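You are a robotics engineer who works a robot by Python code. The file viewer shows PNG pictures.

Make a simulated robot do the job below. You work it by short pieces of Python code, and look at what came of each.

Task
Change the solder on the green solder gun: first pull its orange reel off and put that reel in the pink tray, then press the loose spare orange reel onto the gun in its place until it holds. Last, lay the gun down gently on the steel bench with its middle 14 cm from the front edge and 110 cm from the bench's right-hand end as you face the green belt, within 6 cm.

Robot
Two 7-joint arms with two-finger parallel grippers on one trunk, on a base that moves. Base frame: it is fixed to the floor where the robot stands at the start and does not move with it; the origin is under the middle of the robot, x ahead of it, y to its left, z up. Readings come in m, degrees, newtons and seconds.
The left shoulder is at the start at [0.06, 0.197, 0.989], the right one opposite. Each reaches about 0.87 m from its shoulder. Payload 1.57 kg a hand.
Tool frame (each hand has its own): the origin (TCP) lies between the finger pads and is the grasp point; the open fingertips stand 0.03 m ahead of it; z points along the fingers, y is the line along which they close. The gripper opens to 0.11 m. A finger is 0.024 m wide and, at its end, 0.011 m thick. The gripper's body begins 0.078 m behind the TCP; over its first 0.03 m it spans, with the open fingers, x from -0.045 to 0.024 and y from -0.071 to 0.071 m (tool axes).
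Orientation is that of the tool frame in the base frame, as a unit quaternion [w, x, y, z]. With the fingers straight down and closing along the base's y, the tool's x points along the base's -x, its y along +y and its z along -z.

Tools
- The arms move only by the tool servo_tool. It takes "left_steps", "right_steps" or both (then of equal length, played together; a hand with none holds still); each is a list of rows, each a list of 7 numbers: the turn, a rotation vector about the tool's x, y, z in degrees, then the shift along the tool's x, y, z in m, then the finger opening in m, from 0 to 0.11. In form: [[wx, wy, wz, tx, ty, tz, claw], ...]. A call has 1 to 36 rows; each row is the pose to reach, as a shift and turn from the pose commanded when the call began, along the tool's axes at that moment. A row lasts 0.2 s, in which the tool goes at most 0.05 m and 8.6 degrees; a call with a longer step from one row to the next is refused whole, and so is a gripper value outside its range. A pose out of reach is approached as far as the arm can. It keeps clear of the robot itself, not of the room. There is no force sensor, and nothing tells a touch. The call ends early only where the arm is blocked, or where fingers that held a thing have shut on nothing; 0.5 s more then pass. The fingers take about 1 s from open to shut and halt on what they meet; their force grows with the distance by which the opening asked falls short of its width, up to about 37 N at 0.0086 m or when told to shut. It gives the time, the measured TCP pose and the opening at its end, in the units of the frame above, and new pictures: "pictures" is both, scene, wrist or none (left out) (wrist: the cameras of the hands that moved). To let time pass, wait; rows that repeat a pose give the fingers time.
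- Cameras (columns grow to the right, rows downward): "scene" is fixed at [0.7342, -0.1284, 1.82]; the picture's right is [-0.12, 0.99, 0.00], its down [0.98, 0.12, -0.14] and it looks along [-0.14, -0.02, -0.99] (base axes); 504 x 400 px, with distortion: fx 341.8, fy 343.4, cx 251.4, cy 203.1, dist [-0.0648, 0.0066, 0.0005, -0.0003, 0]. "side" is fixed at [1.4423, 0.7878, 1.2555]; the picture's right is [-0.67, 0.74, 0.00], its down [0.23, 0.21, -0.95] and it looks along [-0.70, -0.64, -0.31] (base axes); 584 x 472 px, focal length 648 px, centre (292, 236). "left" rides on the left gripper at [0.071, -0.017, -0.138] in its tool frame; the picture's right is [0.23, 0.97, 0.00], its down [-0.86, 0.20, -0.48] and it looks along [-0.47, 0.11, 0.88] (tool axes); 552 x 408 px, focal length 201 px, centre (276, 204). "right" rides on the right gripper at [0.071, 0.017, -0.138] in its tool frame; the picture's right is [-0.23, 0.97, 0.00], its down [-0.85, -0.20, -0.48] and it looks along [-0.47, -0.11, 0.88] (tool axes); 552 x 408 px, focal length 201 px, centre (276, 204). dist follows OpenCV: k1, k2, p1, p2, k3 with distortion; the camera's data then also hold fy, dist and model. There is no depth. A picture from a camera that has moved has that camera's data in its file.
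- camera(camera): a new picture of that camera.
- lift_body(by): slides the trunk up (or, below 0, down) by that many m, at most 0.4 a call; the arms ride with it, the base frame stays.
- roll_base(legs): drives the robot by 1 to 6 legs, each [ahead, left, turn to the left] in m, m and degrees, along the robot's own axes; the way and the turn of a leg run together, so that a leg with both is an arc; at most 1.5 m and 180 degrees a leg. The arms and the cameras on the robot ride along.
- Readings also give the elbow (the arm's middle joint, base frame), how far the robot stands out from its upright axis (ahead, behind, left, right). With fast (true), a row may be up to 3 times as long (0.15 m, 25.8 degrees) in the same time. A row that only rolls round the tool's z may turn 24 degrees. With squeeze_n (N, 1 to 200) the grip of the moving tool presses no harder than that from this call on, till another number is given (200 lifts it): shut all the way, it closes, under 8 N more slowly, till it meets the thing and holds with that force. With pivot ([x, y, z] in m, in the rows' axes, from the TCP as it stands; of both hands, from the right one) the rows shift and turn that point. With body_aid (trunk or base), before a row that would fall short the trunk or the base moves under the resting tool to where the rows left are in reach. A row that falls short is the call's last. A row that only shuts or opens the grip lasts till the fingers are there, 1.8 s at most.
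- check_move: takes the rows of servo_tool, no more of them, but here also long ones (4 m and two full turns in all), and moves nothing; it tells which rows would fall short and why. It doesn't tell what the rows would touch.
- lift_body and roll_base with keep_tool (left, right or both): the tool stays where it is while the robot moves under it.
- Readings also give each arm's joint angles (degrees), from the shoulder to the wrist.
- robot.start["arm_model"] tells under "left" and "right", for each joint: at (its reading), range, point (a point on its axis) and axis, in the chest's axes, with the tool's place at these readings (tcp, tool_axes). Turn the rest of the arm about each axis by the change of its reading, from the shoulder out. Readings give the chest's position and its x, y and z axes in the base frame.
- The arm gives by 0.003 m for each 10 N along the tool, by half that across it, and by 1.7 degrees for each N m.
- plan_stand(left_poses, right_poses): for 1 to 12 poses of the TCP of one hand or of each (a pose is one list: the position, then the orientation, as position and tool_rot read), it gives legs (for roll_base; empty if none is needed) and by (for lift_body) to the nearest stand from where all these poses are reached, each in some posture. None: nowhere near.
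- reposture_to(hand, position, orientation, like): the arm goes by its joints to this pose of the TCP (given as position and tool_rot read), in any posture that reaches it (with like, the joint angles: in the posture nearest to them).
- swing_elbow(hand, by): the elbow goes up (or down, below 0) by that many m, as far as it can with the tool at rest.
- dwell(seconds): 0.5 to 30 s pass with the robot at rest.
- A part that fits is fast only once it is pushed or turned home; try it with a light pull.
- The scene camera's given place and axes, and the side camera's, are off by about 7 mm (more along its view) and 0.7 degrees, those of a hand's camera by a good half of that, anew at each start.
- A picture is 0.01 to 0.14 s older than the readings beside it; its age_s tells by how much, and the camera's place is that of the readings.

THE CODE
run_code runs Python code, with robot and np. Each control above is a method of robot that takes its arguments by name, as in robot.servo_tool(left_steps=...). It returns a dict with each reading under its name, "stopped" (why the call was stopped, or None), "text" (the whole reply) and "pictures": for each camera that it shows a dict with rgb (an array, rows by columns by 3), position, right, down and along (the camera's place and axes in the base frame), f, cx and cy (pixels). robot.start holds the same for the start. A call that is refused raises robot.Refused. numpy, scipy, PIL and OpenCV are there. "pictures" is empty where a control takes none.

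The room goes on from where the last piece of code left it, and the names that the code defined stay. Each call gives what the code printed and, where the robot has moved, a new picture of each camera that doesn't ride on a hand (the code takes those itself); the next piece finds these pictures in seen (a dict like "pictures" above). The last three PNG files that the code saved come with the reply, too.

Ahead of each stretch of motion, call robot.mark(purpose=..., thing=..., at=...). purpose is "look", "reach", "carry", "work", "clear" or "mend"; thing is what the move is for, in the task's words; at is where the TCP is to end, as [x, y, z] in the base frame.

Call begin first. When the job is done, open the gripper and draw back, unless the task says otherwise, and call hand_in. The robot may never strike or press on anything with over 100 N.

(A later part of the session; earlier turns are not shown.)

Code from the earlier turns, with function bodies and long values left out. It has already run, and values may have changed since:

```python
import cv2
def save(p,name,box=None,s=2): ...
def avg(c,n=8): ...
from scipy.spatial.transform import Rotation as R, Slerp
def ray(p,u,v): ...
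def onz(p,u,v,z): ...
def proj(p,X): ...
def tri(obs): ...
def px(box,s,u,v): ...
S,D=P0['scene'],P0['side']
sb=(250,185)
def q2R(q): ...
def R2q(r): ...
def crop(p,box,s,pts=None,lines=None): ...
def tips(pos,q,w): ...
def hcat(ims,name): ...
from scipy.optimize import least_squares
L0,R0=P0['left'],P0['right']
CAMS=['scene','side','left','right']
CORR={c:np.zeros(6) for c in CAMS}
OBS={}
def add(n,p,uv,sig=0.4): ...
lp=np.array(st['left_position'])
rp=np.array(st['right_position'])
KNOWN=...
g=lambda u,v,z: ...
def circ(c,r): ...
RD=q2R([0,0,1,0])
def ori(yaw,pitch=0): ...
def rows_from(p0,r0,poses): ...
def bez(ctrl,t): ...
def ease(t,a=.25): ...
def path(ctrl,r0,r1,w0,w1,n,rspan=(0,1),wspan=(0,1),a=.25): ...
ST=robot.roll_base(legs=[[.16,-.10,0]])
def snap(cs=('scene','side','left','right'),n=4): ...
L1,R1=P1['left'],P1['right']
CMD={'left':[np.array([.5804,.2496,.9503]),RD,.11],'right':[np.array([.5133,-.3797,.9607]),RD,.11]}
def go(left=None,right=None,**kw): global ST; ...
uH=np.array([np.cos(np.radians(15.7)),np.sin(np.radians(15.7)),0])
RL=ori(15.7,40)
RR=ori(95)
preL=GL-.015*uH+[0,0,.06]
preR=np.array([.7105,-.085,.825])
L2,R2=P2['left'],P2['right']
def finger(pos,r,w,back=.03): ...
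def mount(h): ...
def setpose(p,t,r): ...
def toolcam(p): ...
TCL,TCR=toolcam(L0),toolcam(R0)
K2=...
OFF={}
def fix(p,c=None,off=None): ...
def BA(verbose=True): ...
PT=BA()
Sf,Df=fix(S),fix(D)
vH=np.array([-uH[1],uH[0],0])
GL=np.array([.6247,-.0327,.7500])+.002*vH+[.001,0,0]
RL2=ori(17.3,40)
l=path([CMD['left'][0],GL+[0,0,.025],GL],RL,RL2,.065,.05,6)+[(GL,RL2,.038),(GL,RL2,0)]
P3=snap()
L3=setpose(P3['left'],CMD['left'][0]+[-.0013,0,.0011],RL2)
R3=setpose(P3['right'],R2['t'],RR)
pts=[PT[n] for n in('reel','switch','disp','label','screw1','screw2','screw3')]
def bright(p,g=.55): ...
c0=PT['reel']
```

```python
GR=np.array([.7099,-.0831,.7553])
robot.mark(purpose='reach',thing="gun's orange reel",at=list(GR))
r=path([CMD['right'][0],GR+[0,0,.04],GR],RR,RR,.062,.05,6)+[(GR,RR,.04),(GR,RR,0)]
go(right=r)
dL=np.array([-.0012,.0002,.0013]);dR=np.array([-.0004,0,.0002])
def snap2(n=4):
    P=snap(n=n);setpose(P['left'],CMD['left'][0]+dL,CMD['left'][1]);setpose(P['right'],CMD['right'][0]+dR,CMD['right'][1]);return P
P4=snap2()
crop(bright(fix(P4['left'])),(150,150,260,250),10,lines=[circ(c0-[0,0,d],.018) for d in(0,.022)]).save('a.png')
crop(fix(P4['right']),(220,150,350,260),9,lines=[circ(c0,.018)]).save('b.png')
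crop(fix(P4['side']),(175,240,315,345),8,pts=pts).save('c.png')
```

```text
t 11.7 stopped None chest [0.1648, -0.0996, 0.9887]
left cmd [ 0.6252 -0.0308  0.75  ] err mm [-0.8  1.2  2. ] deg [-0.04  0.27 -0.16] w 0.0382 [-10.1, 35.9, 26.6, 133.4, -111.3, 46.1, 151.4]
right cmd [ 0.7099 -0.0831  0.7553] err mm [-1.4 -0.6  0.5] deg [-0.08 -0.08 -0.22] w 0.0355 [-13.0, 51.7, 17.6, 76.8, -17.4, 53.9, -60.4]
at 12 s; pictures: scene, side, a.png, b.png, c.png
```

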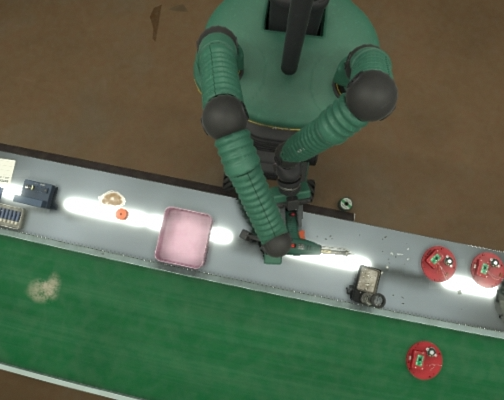

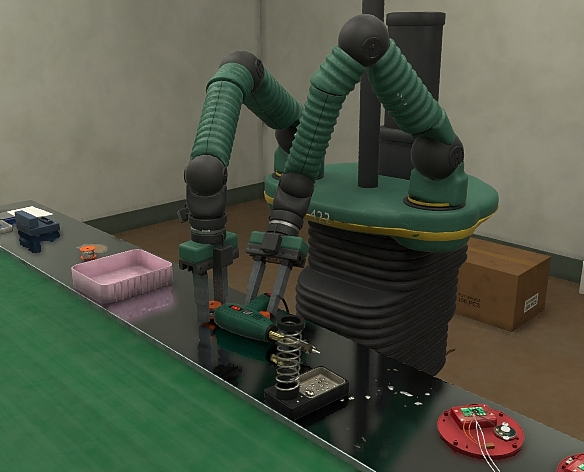

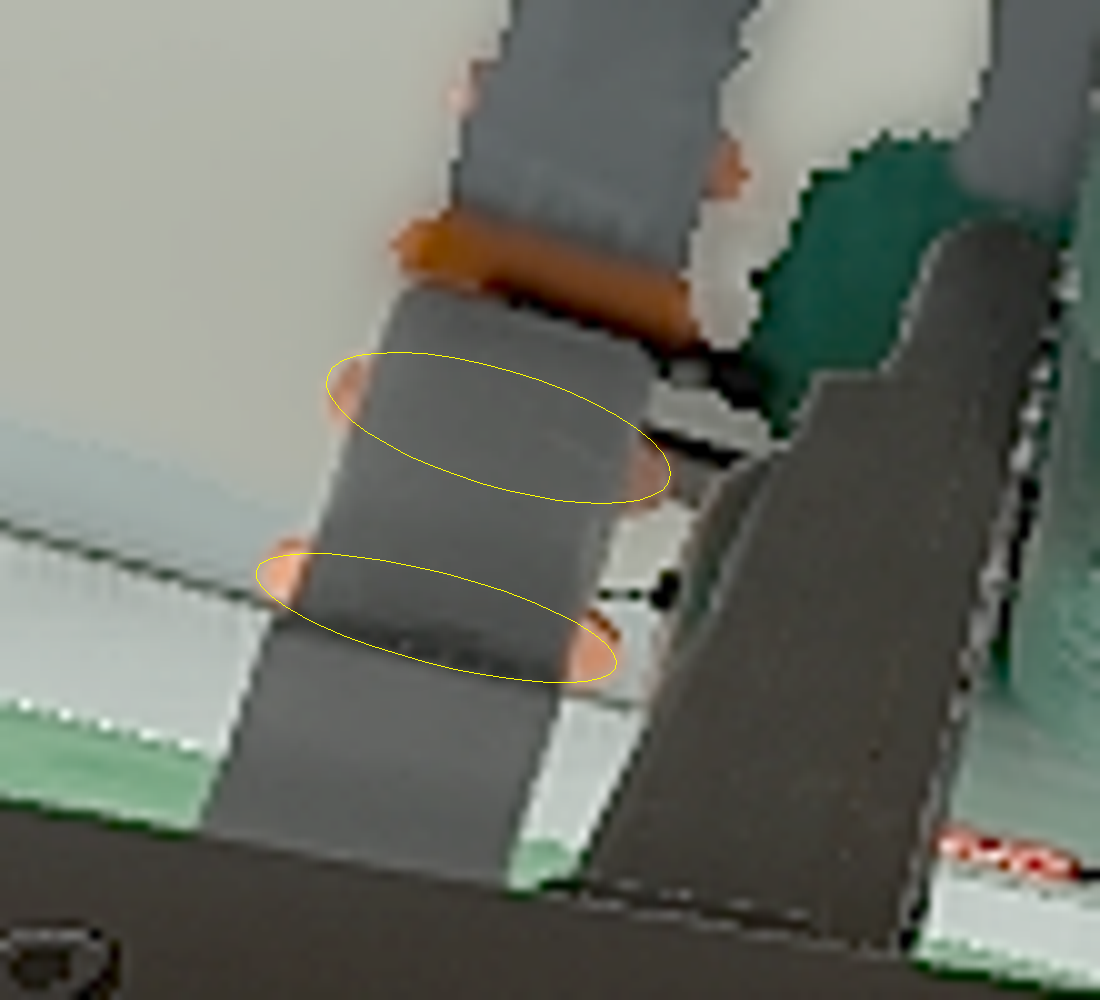

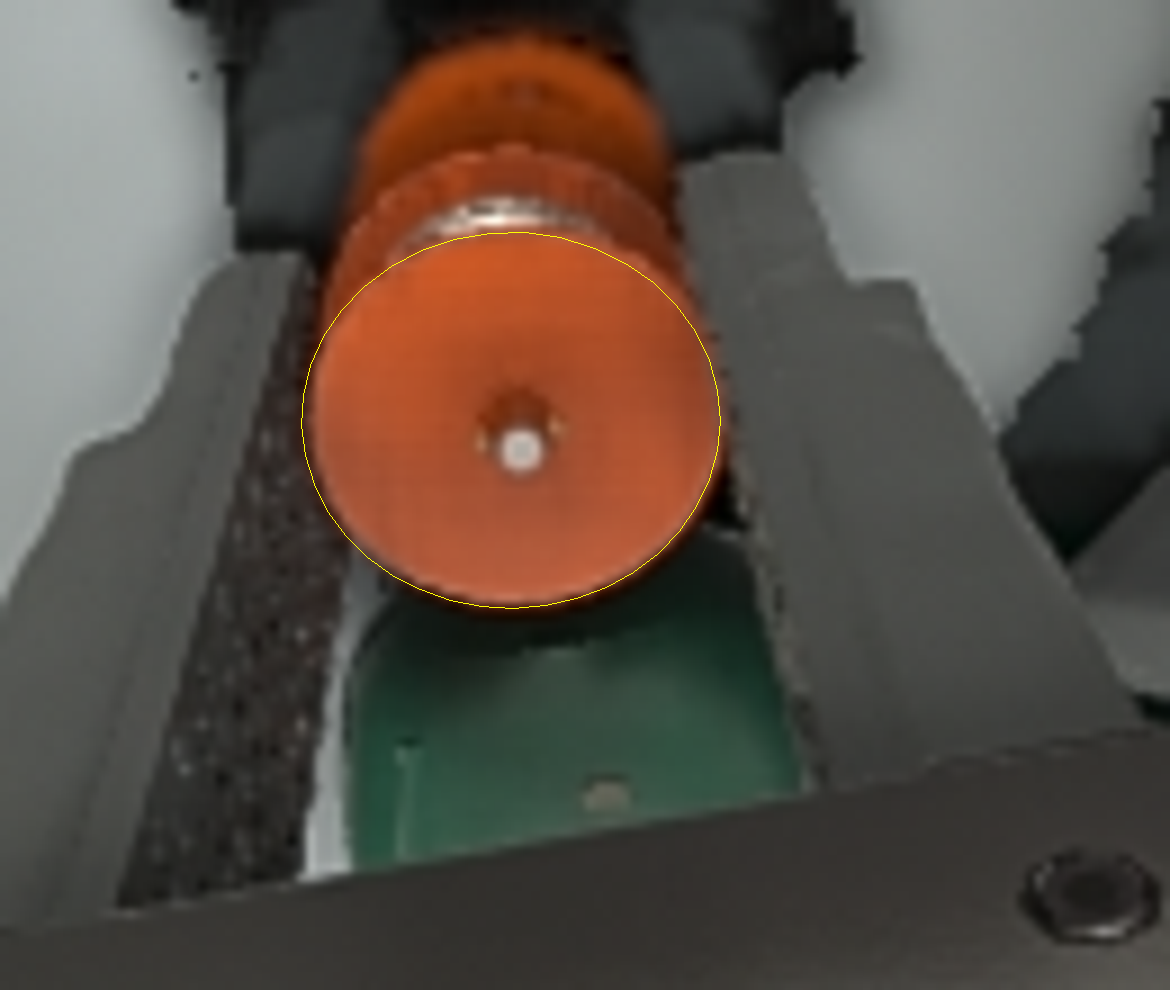

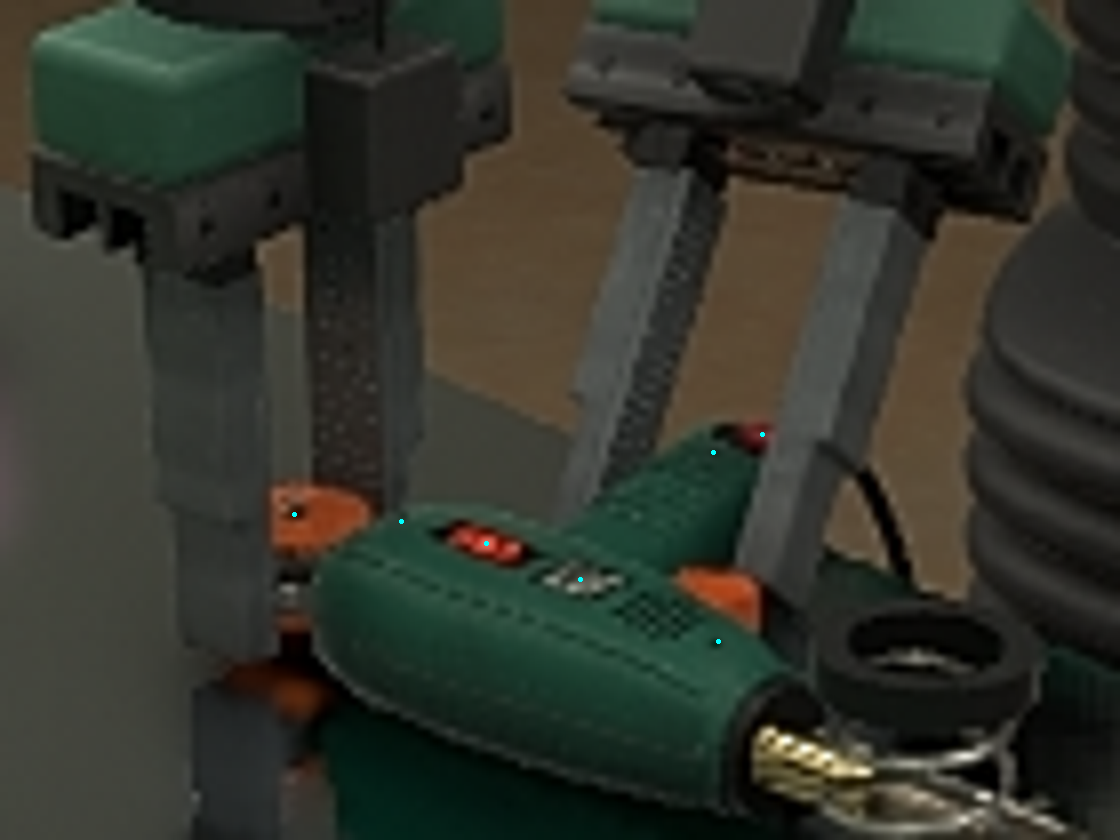

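```python
robot.mark(purpose='work',thing="gun's orange reel (pull off)",at=list(GR+[0,0,.04]))
go(right=path([GR,GR+[0,0,.018]],RR,RR,0,0,6))
P5=snap2()
def views(P):
    crop(bright(fix(P['left'])),(150,150,330,280),6,pts=pts,lines=[circ(c0-[0,0,d],.018) for d in(0,.022)]).save('a.png')
    crop(fix(P['right']),(220,130,350,260),8,pts=pts).save('b.png')
    crop(fix(P['side']),(175,240,335,365),7,pts=pts).save('c.png')
views(P5)
```

```text
t 13.2 stopped None chest [0.1649, -0.0995, 0.9887]
left cmd [ 0.6252 -0.0308  0.75  ] err mm [-0.8  1.2  1.9] deg [-0.14  0.25 -0.2 ] w 0.0382 [-10.1, 35.9, 26.6, 133.5, -111.4, 46.1, 151.6]
right cmd [ 0.7099 -0.0831  0.7733] err mm [-1.7 -0.8  0.5] deg [-0.08  0.08 -0.22] w 0.0364 [-12.8, 49.9, 18.1, 76.6, -16.9, 56.0, -60.7]
at 14 s; pictures: scene, side, a.png, b.png, c.png
```

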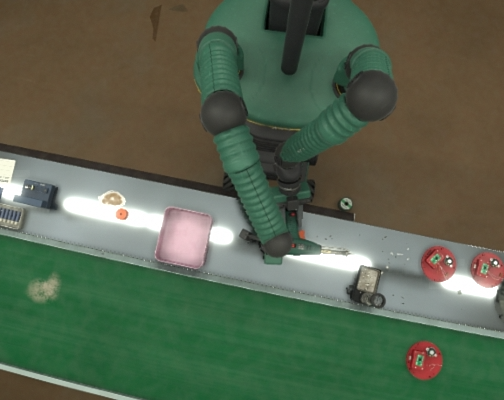

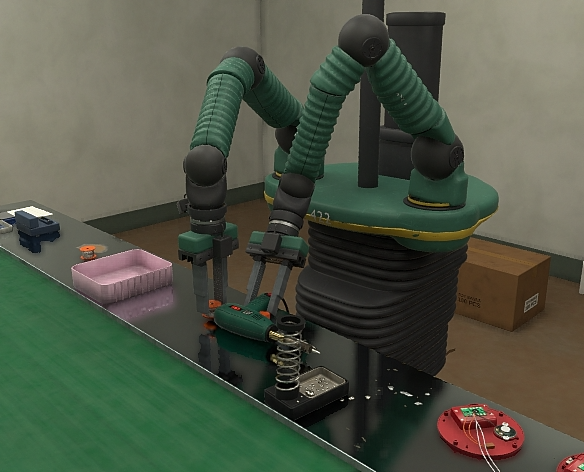

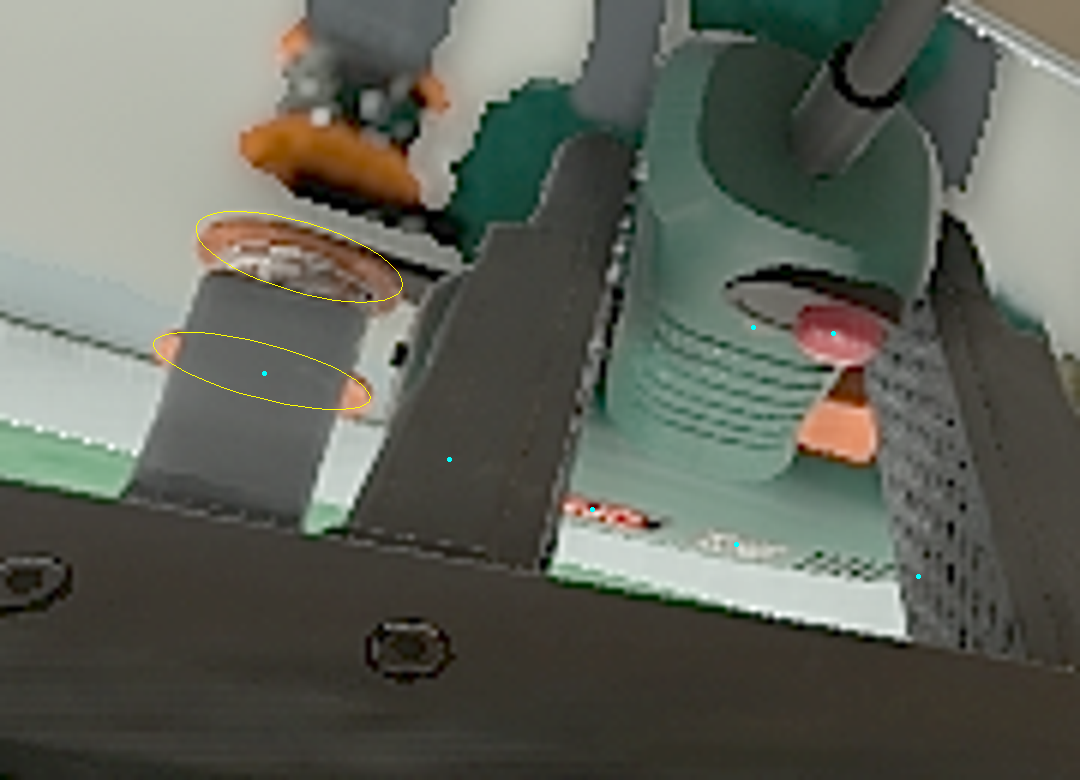

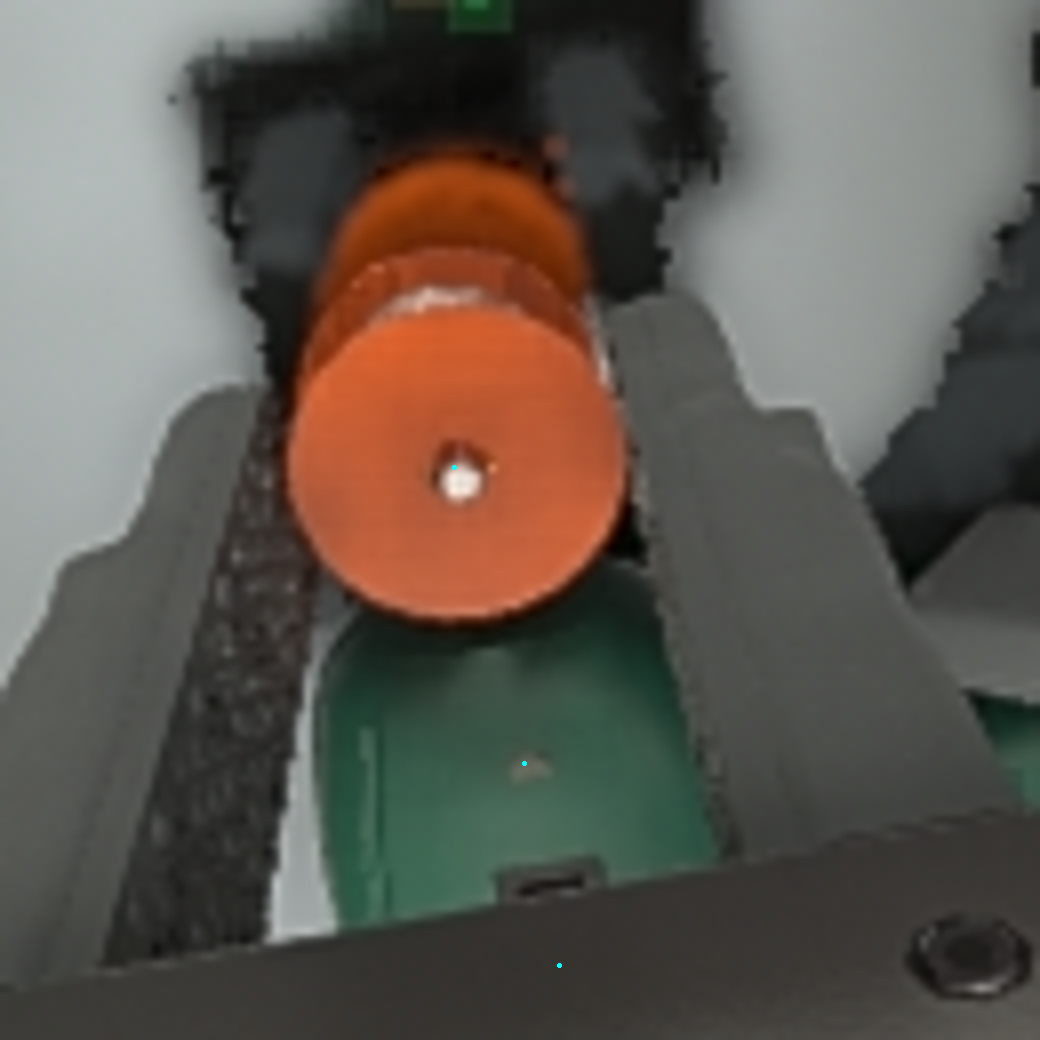

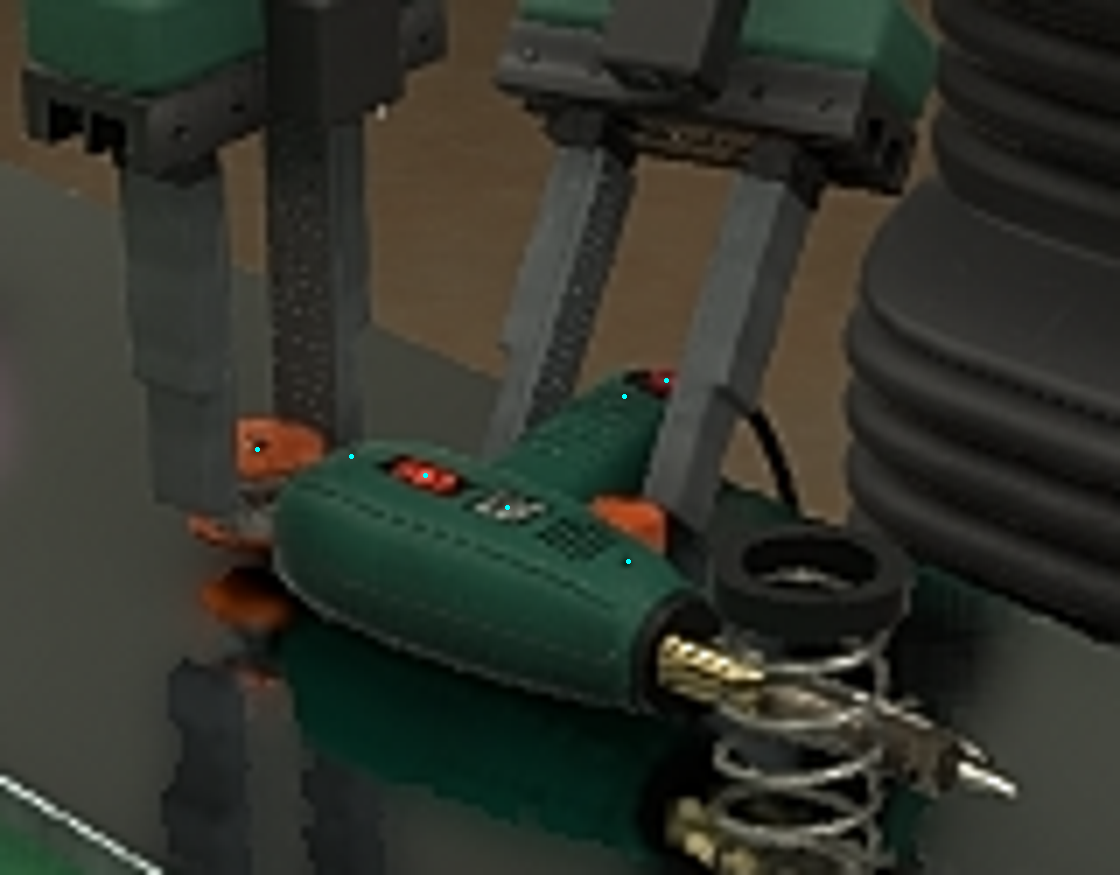

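```python
hcat([crop(bright(fix(P['left'])),(170,190,235,250),10) for P in(P4,P5)],'a.png')
hcat([crop(bright(fix(P['left'])),(170,190,235,250),10) for P in(P3,P5)],'b.png')
hcat([crop(bright(fix(P['side']),.8),(190,285,240,340),12) for P in(P4,P5)],'c.png')
print(robot.camera(camera='right')['text'])
```

```text
taken
at 14 s; pictures: a.png, b.png, c.png
```

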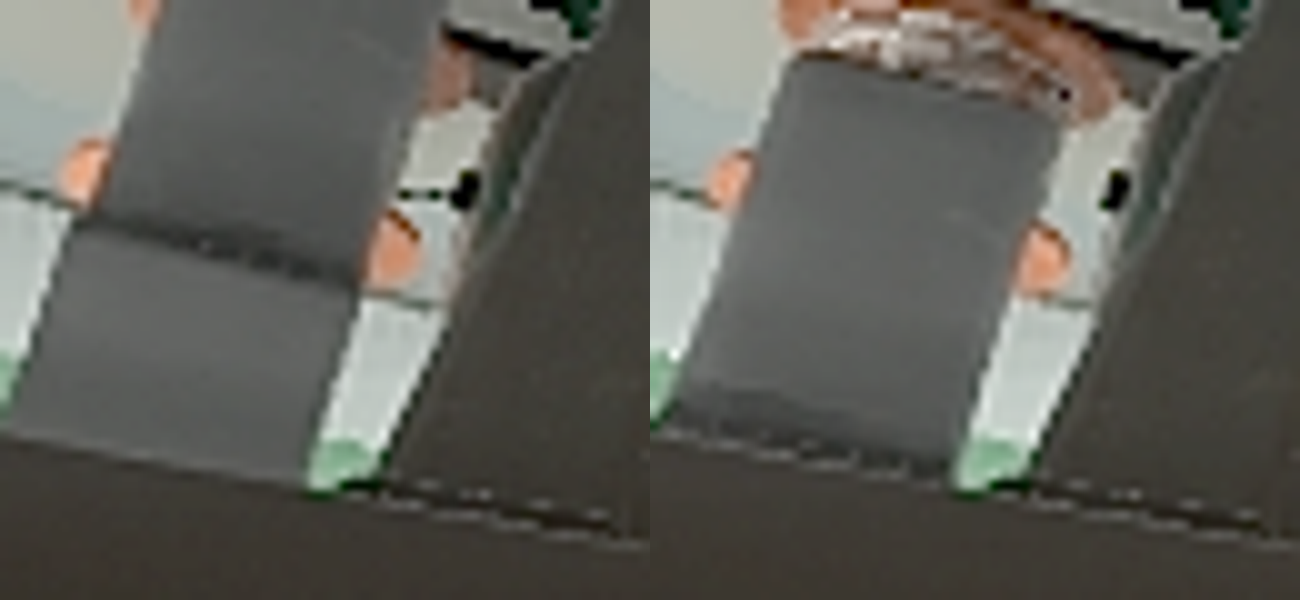

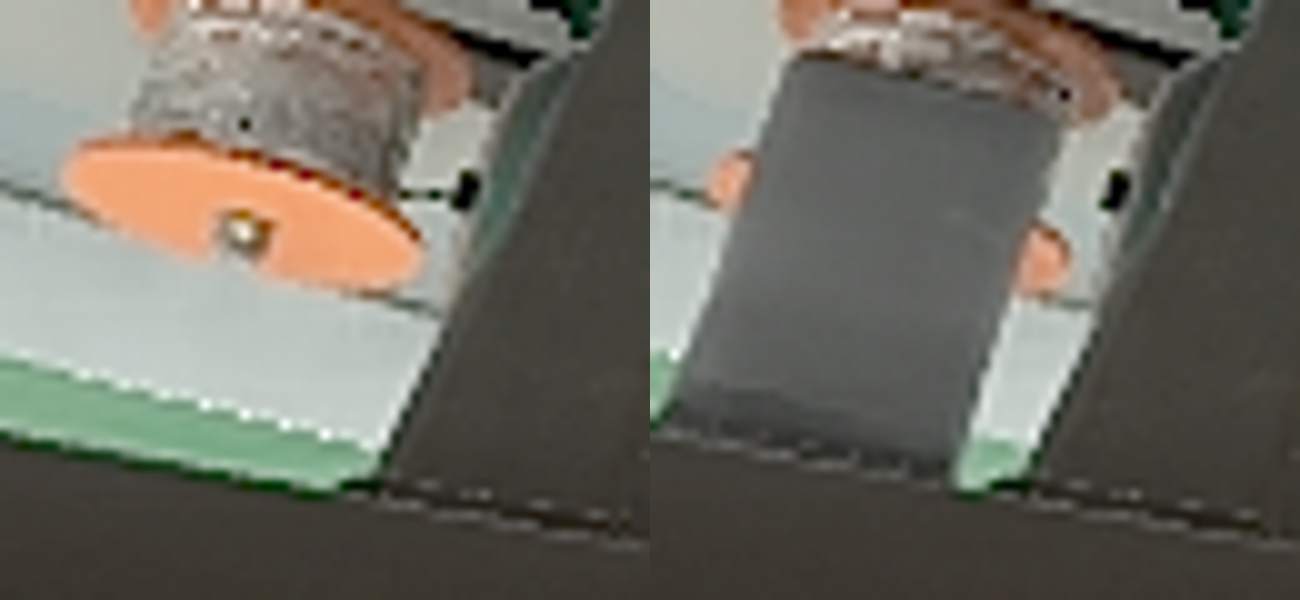

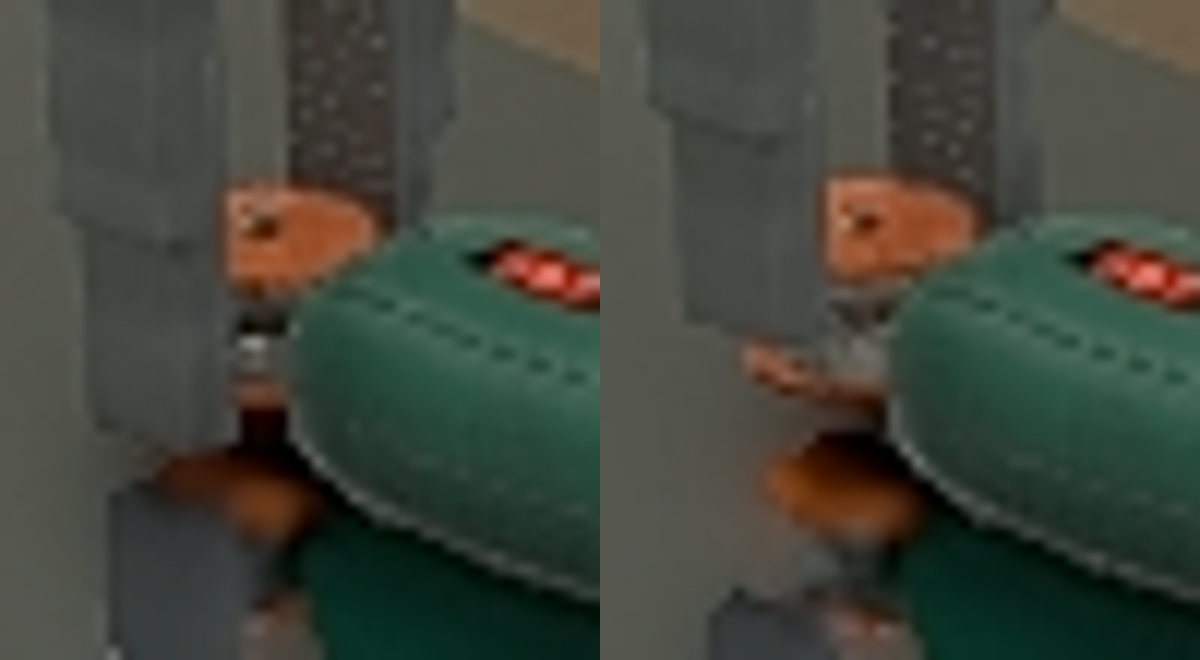

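```python
ST=robot.dwell(seconds=.5);print(ST['text'])
P6=snap2(8)
def shift(a,b,box):
    x0,y0,x1,y1=box
    A=cv2.cvtColor(a['rgb'],cv2.COLOR_RGB2GRAY).astype(np.float32);B=cv2.cvtColor(b['rgb'],cv2.COLOR_RGB2GRAY).astype(np.float32)
    W=np.array([[1,0,x0],[0,1,y0]],np.float32)
    try: cc,W=cv2.findTransformECC(A[y0:y1,x0:x1],B,W,cv2.MOTION_TRANSLATION,(3,100,1e-6),None,1)
    except Exception as e: return None
    return round(cc,3),(W[:,2]-[x0,y0]).round(2)
for P in(P5,P6): print(shift(P4['right'],P['right'],(205,200,235,235)),shift(P4['right'],P['right'],(315,180,330,198)),shift(P4['left'],P['left'],(245,225,300,250)))
hcat([crop(bright(fix(P['right']),.7),(240,155,315,230),9) for P in(P4,P6)],'a.png')
```

```text
time_s: 14.3
left_position: [0.6244, -0.0296, 0.7519]
left_tool_rot: [0.336, -0.14, 0.93, 0.05]
left_width: 0.0382
left_joint angles: [-10.1, 35.9, 26.6, 133.5, -111.4, 46.1, 151.6]
left_elbow: [0.4239, 0.0457, 1.2212]
right_position: [0.7082, -0.0839, 0.7737]
right_tool_rot: [0.001, 0.736, -0.677, 0.0]
right_width: 0.035
right_joint angles: [-12.8, 49.9, 18.1, 76.6, -16.9, 56.0, -60.7]
right_elbow: [0.4733, -0.2299, 1.1631]
trunk travel left (down, up): [-0.484, 0.506]
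robot x, y, heading: [0.1594, -0.1007, -0.4]
stands out: [0.605, 0.313, 0.288, 0.286]
chest position: [0.1649, -0.0995, 0.9887]
chest axes: [[1.0, -0.0012, -0.0027], [0.0012, 1.0, -0.0002], [0.0027, 0.0002, 1.0]]
(0.998, array([-0.11, -0.3 ])) (0.774, array([-1.49, -0.86])) (0.996, array([ 0.03, -0.01]))
(0.999, array([0.14, 0.69])) (0.799, array([-1.98, -0.78])) (0.996, array([ 0.  , -0.02]))
at 14 s; pictures: scene, side, a.png
```

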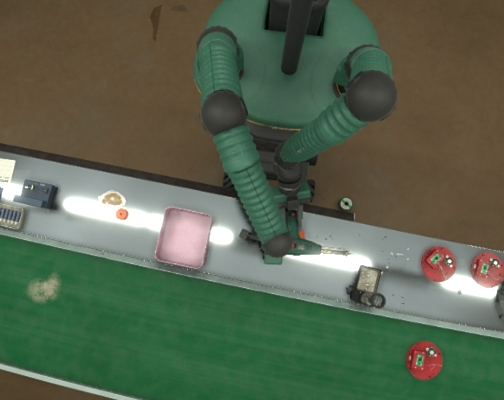

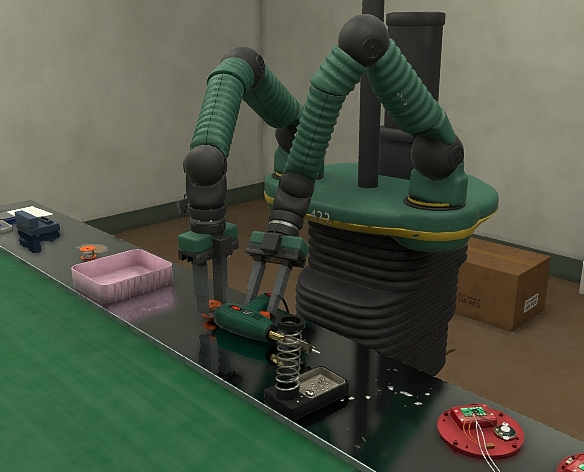

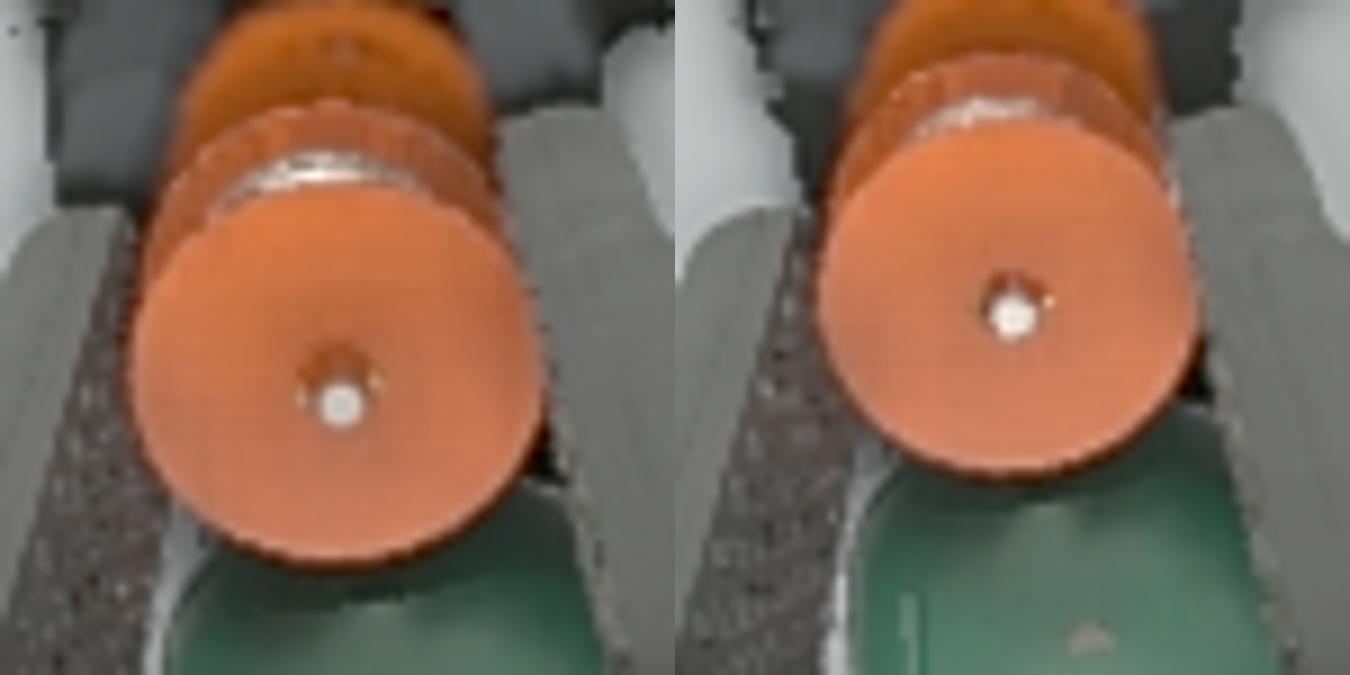

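```python
up=GR+[0,0,.06]
robot.mark(purpose='work',thing="gun's orange reel (pull off)",at=list(up))
go(right=path([CMD['right'][0],up],RR,RR,0,0,6))
P7=snap2(8);views(P7)
```

```text
t 15.8 stopped None chest [0.1648, -0.0995, 0.9887]
left cmd [ 0.6252 -0.0308  0.75  ] err mm [-0.8  1.2  1.9] deg [-0.14  0.25 -0.2 ] w 0.0382 [-10.0, 35.9, 26.6, 133.5, -111.5, 46.1, 151.6]
right cmd [ 0.7099 -0.0831  0.8153] err mm [-0.7 -1.9 -0.5] deg [-0.08 -0.08 -0.22] w 0.035 [-12.3, 46.1, 19.0, 75.2, -15.8, 61.0, -61.5]
at 16 s; pictures: scene, side, a.png, b.png, c.png
```

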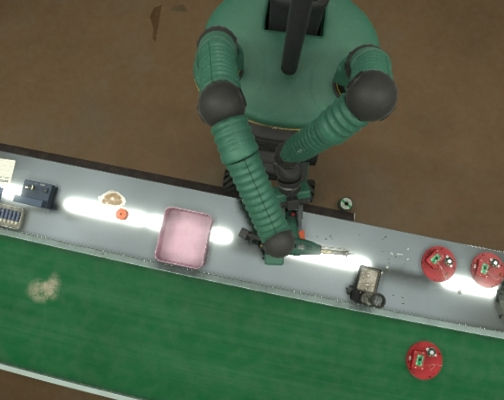

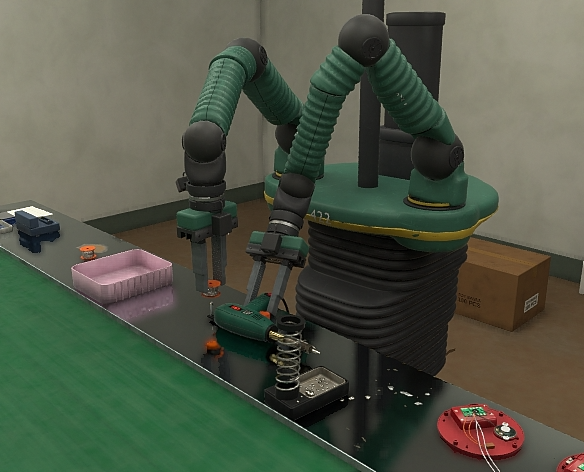

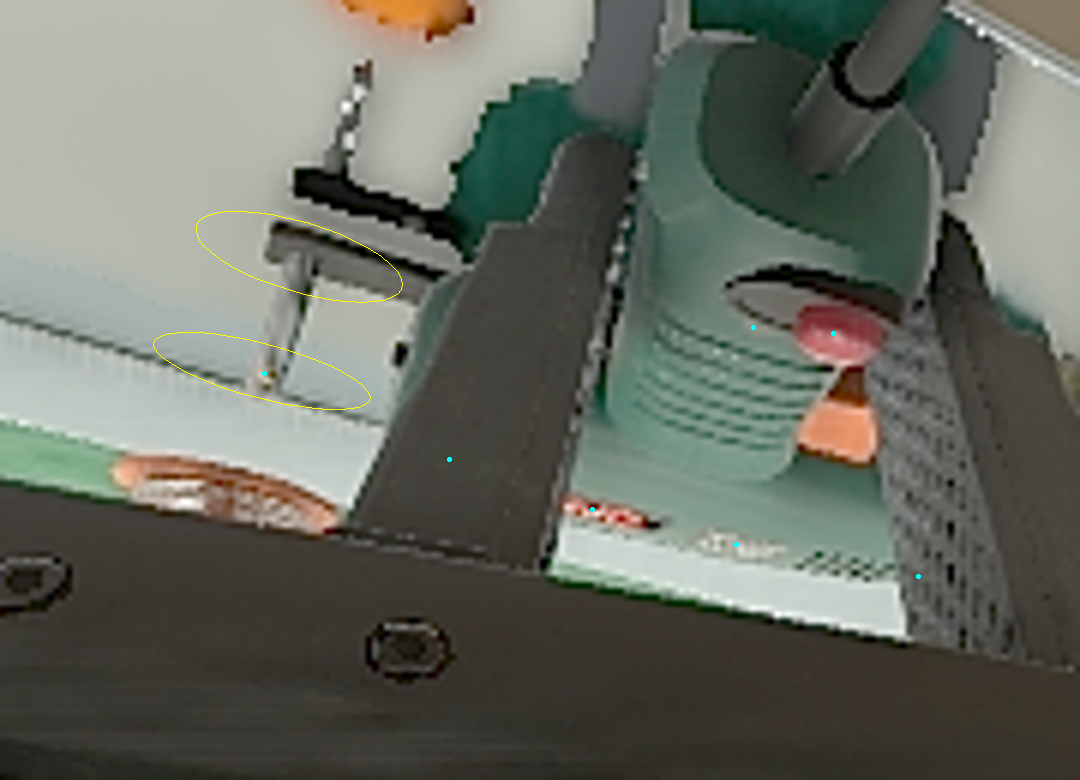

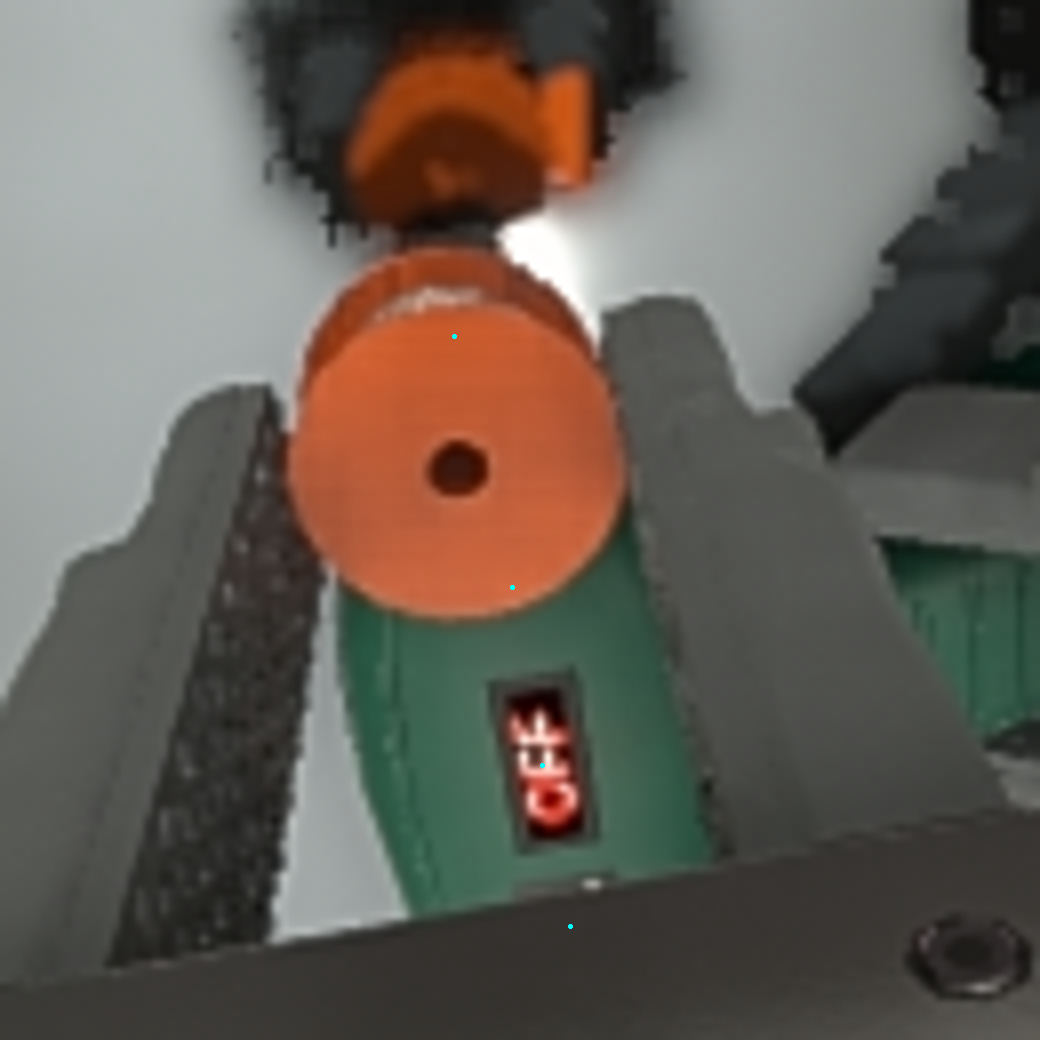

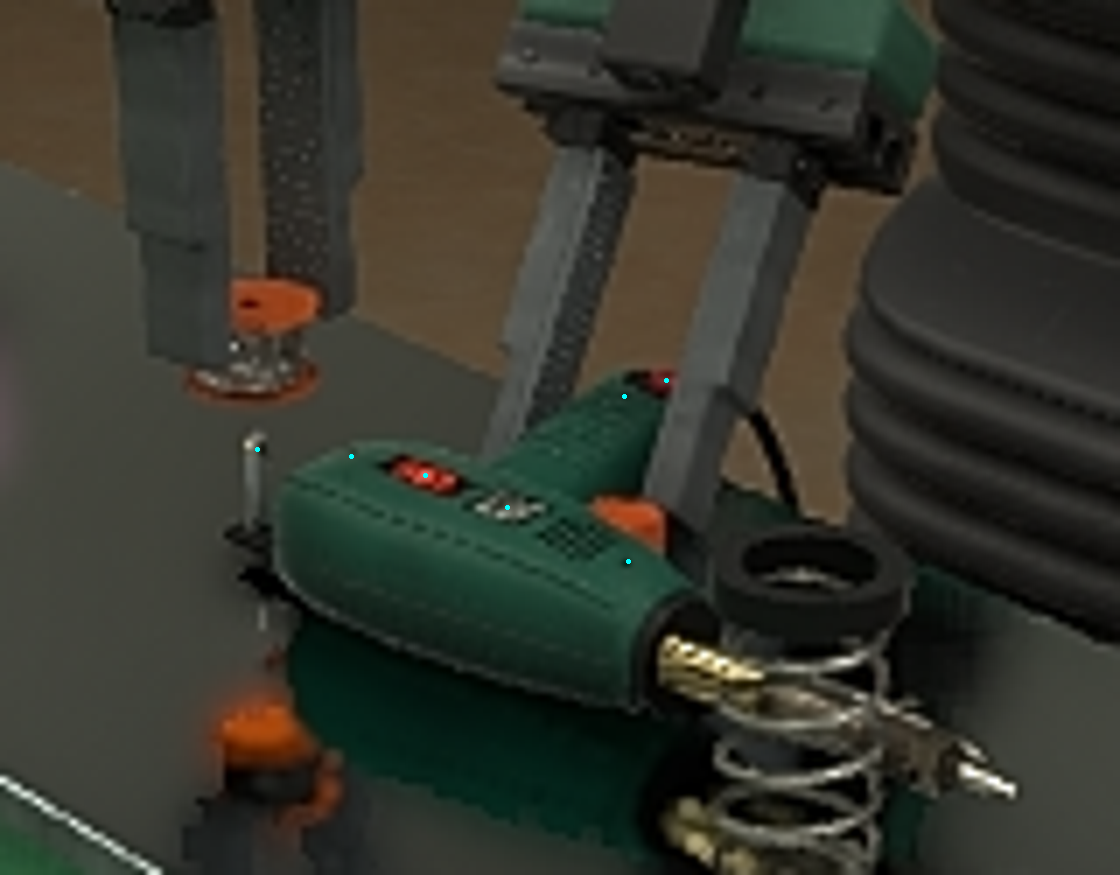

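```python
def zat(p,uv,xy):
    o,d=ray(p,*uv);t=((np.array(xy)-o[:2])@d[:2])/(d[:2]@d[:2]);return o+t*d
a=zat(fix(P7['left']),px((150,150),6,262,392),c0[:2]);b=zat(fix(P7['left']),px((150,150),6,365,60),c0[:2]);print(a,b,(a+b)/2)
a=zat(fix(D),px((175,240),7,255,432),c0[:2]);b=zat(fix(D),px((175,240),7,272,672),c0[:2]);print(a,b,(a+b)/2)
TRAY=np.array([.722,-.355,.7635])
r=path([up,[.711,-.10,.865],[.722,-.355,.93],TRAY],RR,RR,0,0,14,a=.35)
print(np.array([p for p,_,_ in r]))
assert min(p[2] for p,_,_ in r if -.305<p[1]<-.25)>.835
robot.mark(purpose='carry',thing='old orange reel to the pink tray',at=list(TRAY))
go(right=r)
P8=snap2()
save(P8['right'],'a.png',s=2)
crop(fix(P8['side']),(50,200,190,330),7).save('b.png')
```

```text
[ 0.7098 -0.0826  0.7528] [ 0.7098 -0.0834  0.6844] [ 0.7098 -0.083   0.7186]
[ 0.7102 -0.0835  0.7548] [ 0.709  -0.0825  0.6831] [ 0.7096 -0.083   0.719 ]
[[ 0.71   -0.0847  0.8189]
 [ 0.7104 -0.0921  0.828 ]
 [ 0.7111 -0.1079  0.8396]
 [ 0.7122 -0.1326  0.8515]
 [ 0.7137 -0.1661  0.8623]
 [ 0.7154 -0.204   0.869 ]
 [ 0.7171 -0.2423  0.8703]
 [ 0.7188 -0.2803  0.8644]
 [ 0.7203 -0.3151  0.8487]
 [ 0.7213 -0.3395  0.8235]
 [ 0.7218 -0.3506  0.7984]
 [ 0.722  -0.3542  0.7792]
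 [ 0.722  -0.355   0.7674]
 [ 0.722  -0.355   0.7635]]
t 18.9 stopped None chest [0.1622, -0.0989, 0.9887]
left cmd [ 0.6252 -0.0308  0.75  ] err mm [-1.2 -0.7  0.8] deg [-0.14  0.25 -0.2 ] w 0.0382 [-10.0, 36.0, 26.6, 133.5, -111.5, 46.1, 151.7]
right cmd [ 0.722  -0.355   0.7635] err mm [ 0.2 -0.6  3.8] deg [-0.08  0.08 -0.22] w 0.035 [17.2, 45.8, 15.9, 85.4, -14.9, 50.9, -91.4]
at 19 s; pictures: scene, side, a.png, b.png
```

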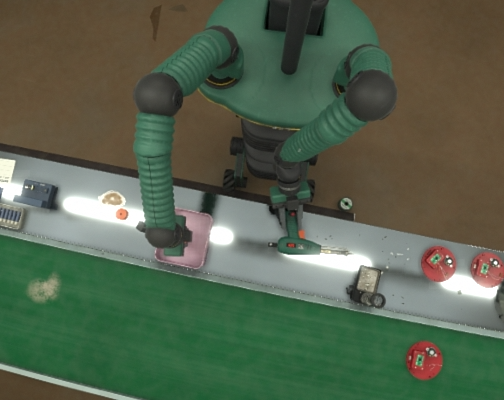

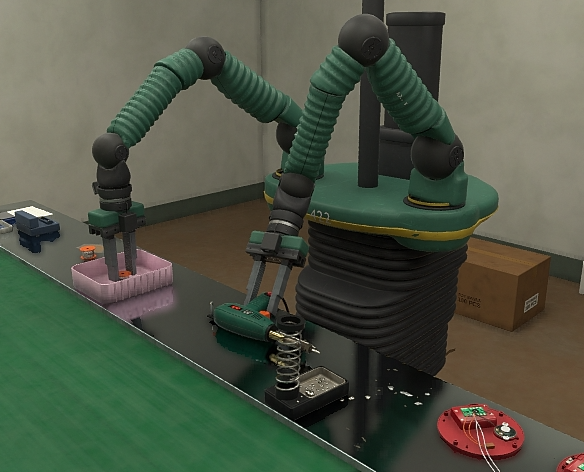

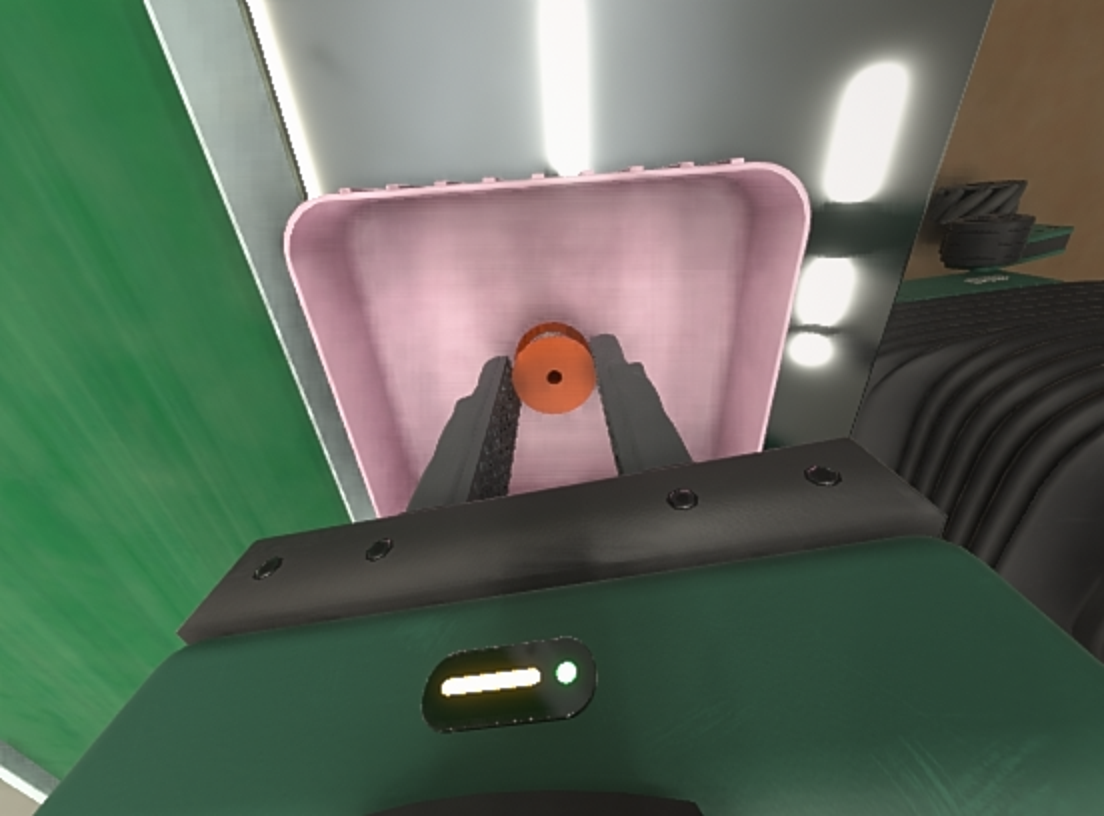

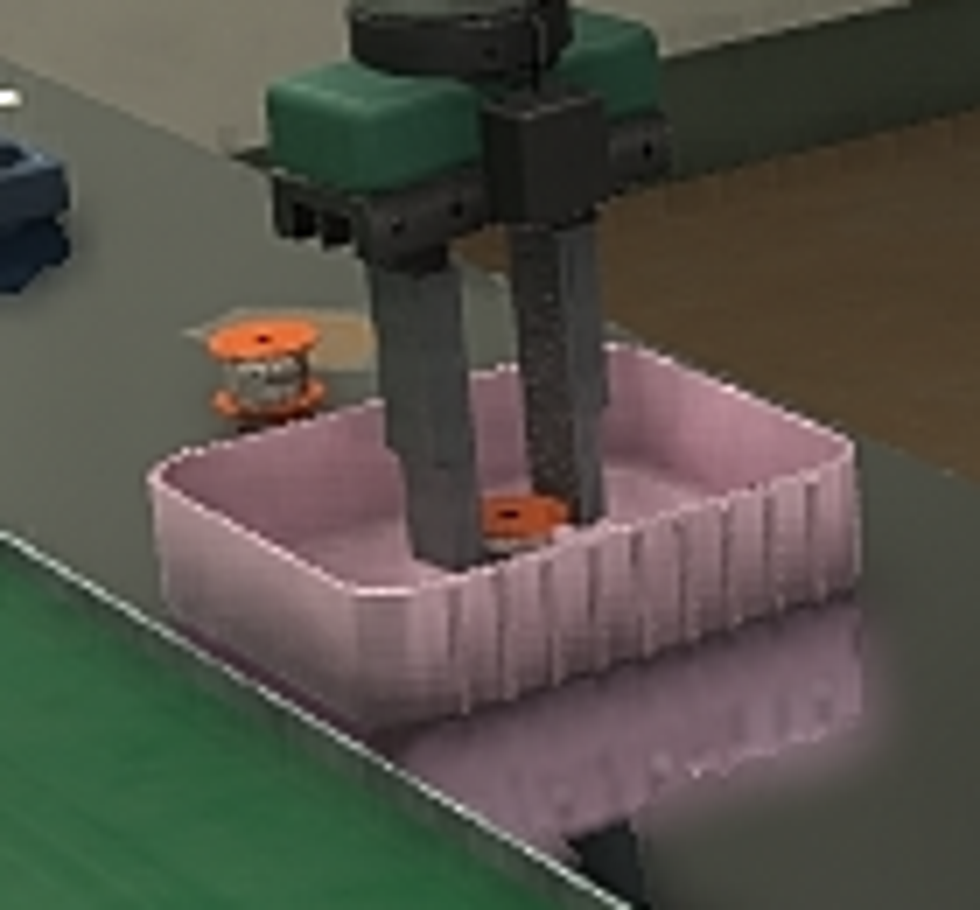

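```python
robot.mark(purpose='clear',thing='old orange reel in the pink tray',at=list(TRAY+[0,0,.003]))
go(right=[(TRAY+[0,0,.002],RR,.04),(TRAY+[0,0,.002],RR,.052)])
SP=np.array([.6785,-.5698,.7495]);preS=SP+[0,0,.045]
robot.mark(purpose='reach',thing='spare orange reel',at=list(SP))
r=path([CMD['right'][0],[.722,-.35,.90],preS+[0,0,.075],preS],RR,RR,.052,.062,12,wspan=(0,.1),a=.3)
print(np.array([p for p,_,_ in r]))
assert min(p[2] for p,_,_ in r if -.46<p[1]<-.40)>.825
go(right=r)
P9=snap2(8)
save(P9['right'],'a.png',s=2)
crop(fix(P9['right']),(220,130,350,260),8,lines=[circ(PT['spare'],.0182)]).save('b.png')
crop(fix(P9['side']),(50,200,190,330),7,lines=finger(P9['right']['t'],RR,.062)).save('c.png')
```

```text
t 20.1 stopped None chest [0.1646, -0.1009, 0.9887]
left cmd [ 0.6252 -0.0308  0.75  ] err mm [-1.2 -2.3  1.7] deg [-0.04  0.27 -0.16] w 0.0382 [-10.0, 35.9, 26.6, 133.5, -111.5, 46.1, 151.6]
right cmd [ 0.722  -0.355   0.7655] err mm [-1.  -1.9  0.9] deg [-0.18  0.32 -0.06] w 0.0519 [17.3, 45.7, 15.9, 85.8, -14.9, 50.7, -91.4]
[[ 0.722  -0.3549  0.7705]
 [ 0.7217 -0.356   0.7854]
 [ 0.7201 -0.3631  0.8092]
 [ 0.7157 -0.3841  0.8355]
 [ 0.7094 -0.4152  0.8519]
 [ 0.7024 -0.4498  0.8583]
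 [ 0.6954 -0.4849  0.8567]
 [ 0.6886 -0.5191  0.8481]
 [ 0.6827 -0.5485  0.832 ]
 [ 0.6795 -0.5648  0.8136]
 [ 0.6786 -0.5695  0.7995]
 [ 0.6785 -0.5698  0.7945]]
t 22.9 stopped None chest [0.1629, -0.1014, 0.9882]
left cmd [ 0.6252 -0.0308  0.75  ] err mm [-1.2 -2.5  1.7] deg [-0.04  0.27 -0.16] w 0.0382 [-9.9, 35.9, 26.6, 133.6, -111.6, 46.0, 151.7]
right cmd [ 0.6785 -0.5698  0.7945] err mm [-1.2  0.2  0.8] deg [ 0.08 -0.08 -0.06] w 0.062 [40.1, 47.3, 15.1, 76.2, -12.9, 58.0, -117.9]
at 23 s; pictures: scene, side, a.png, b.png, c.png
```

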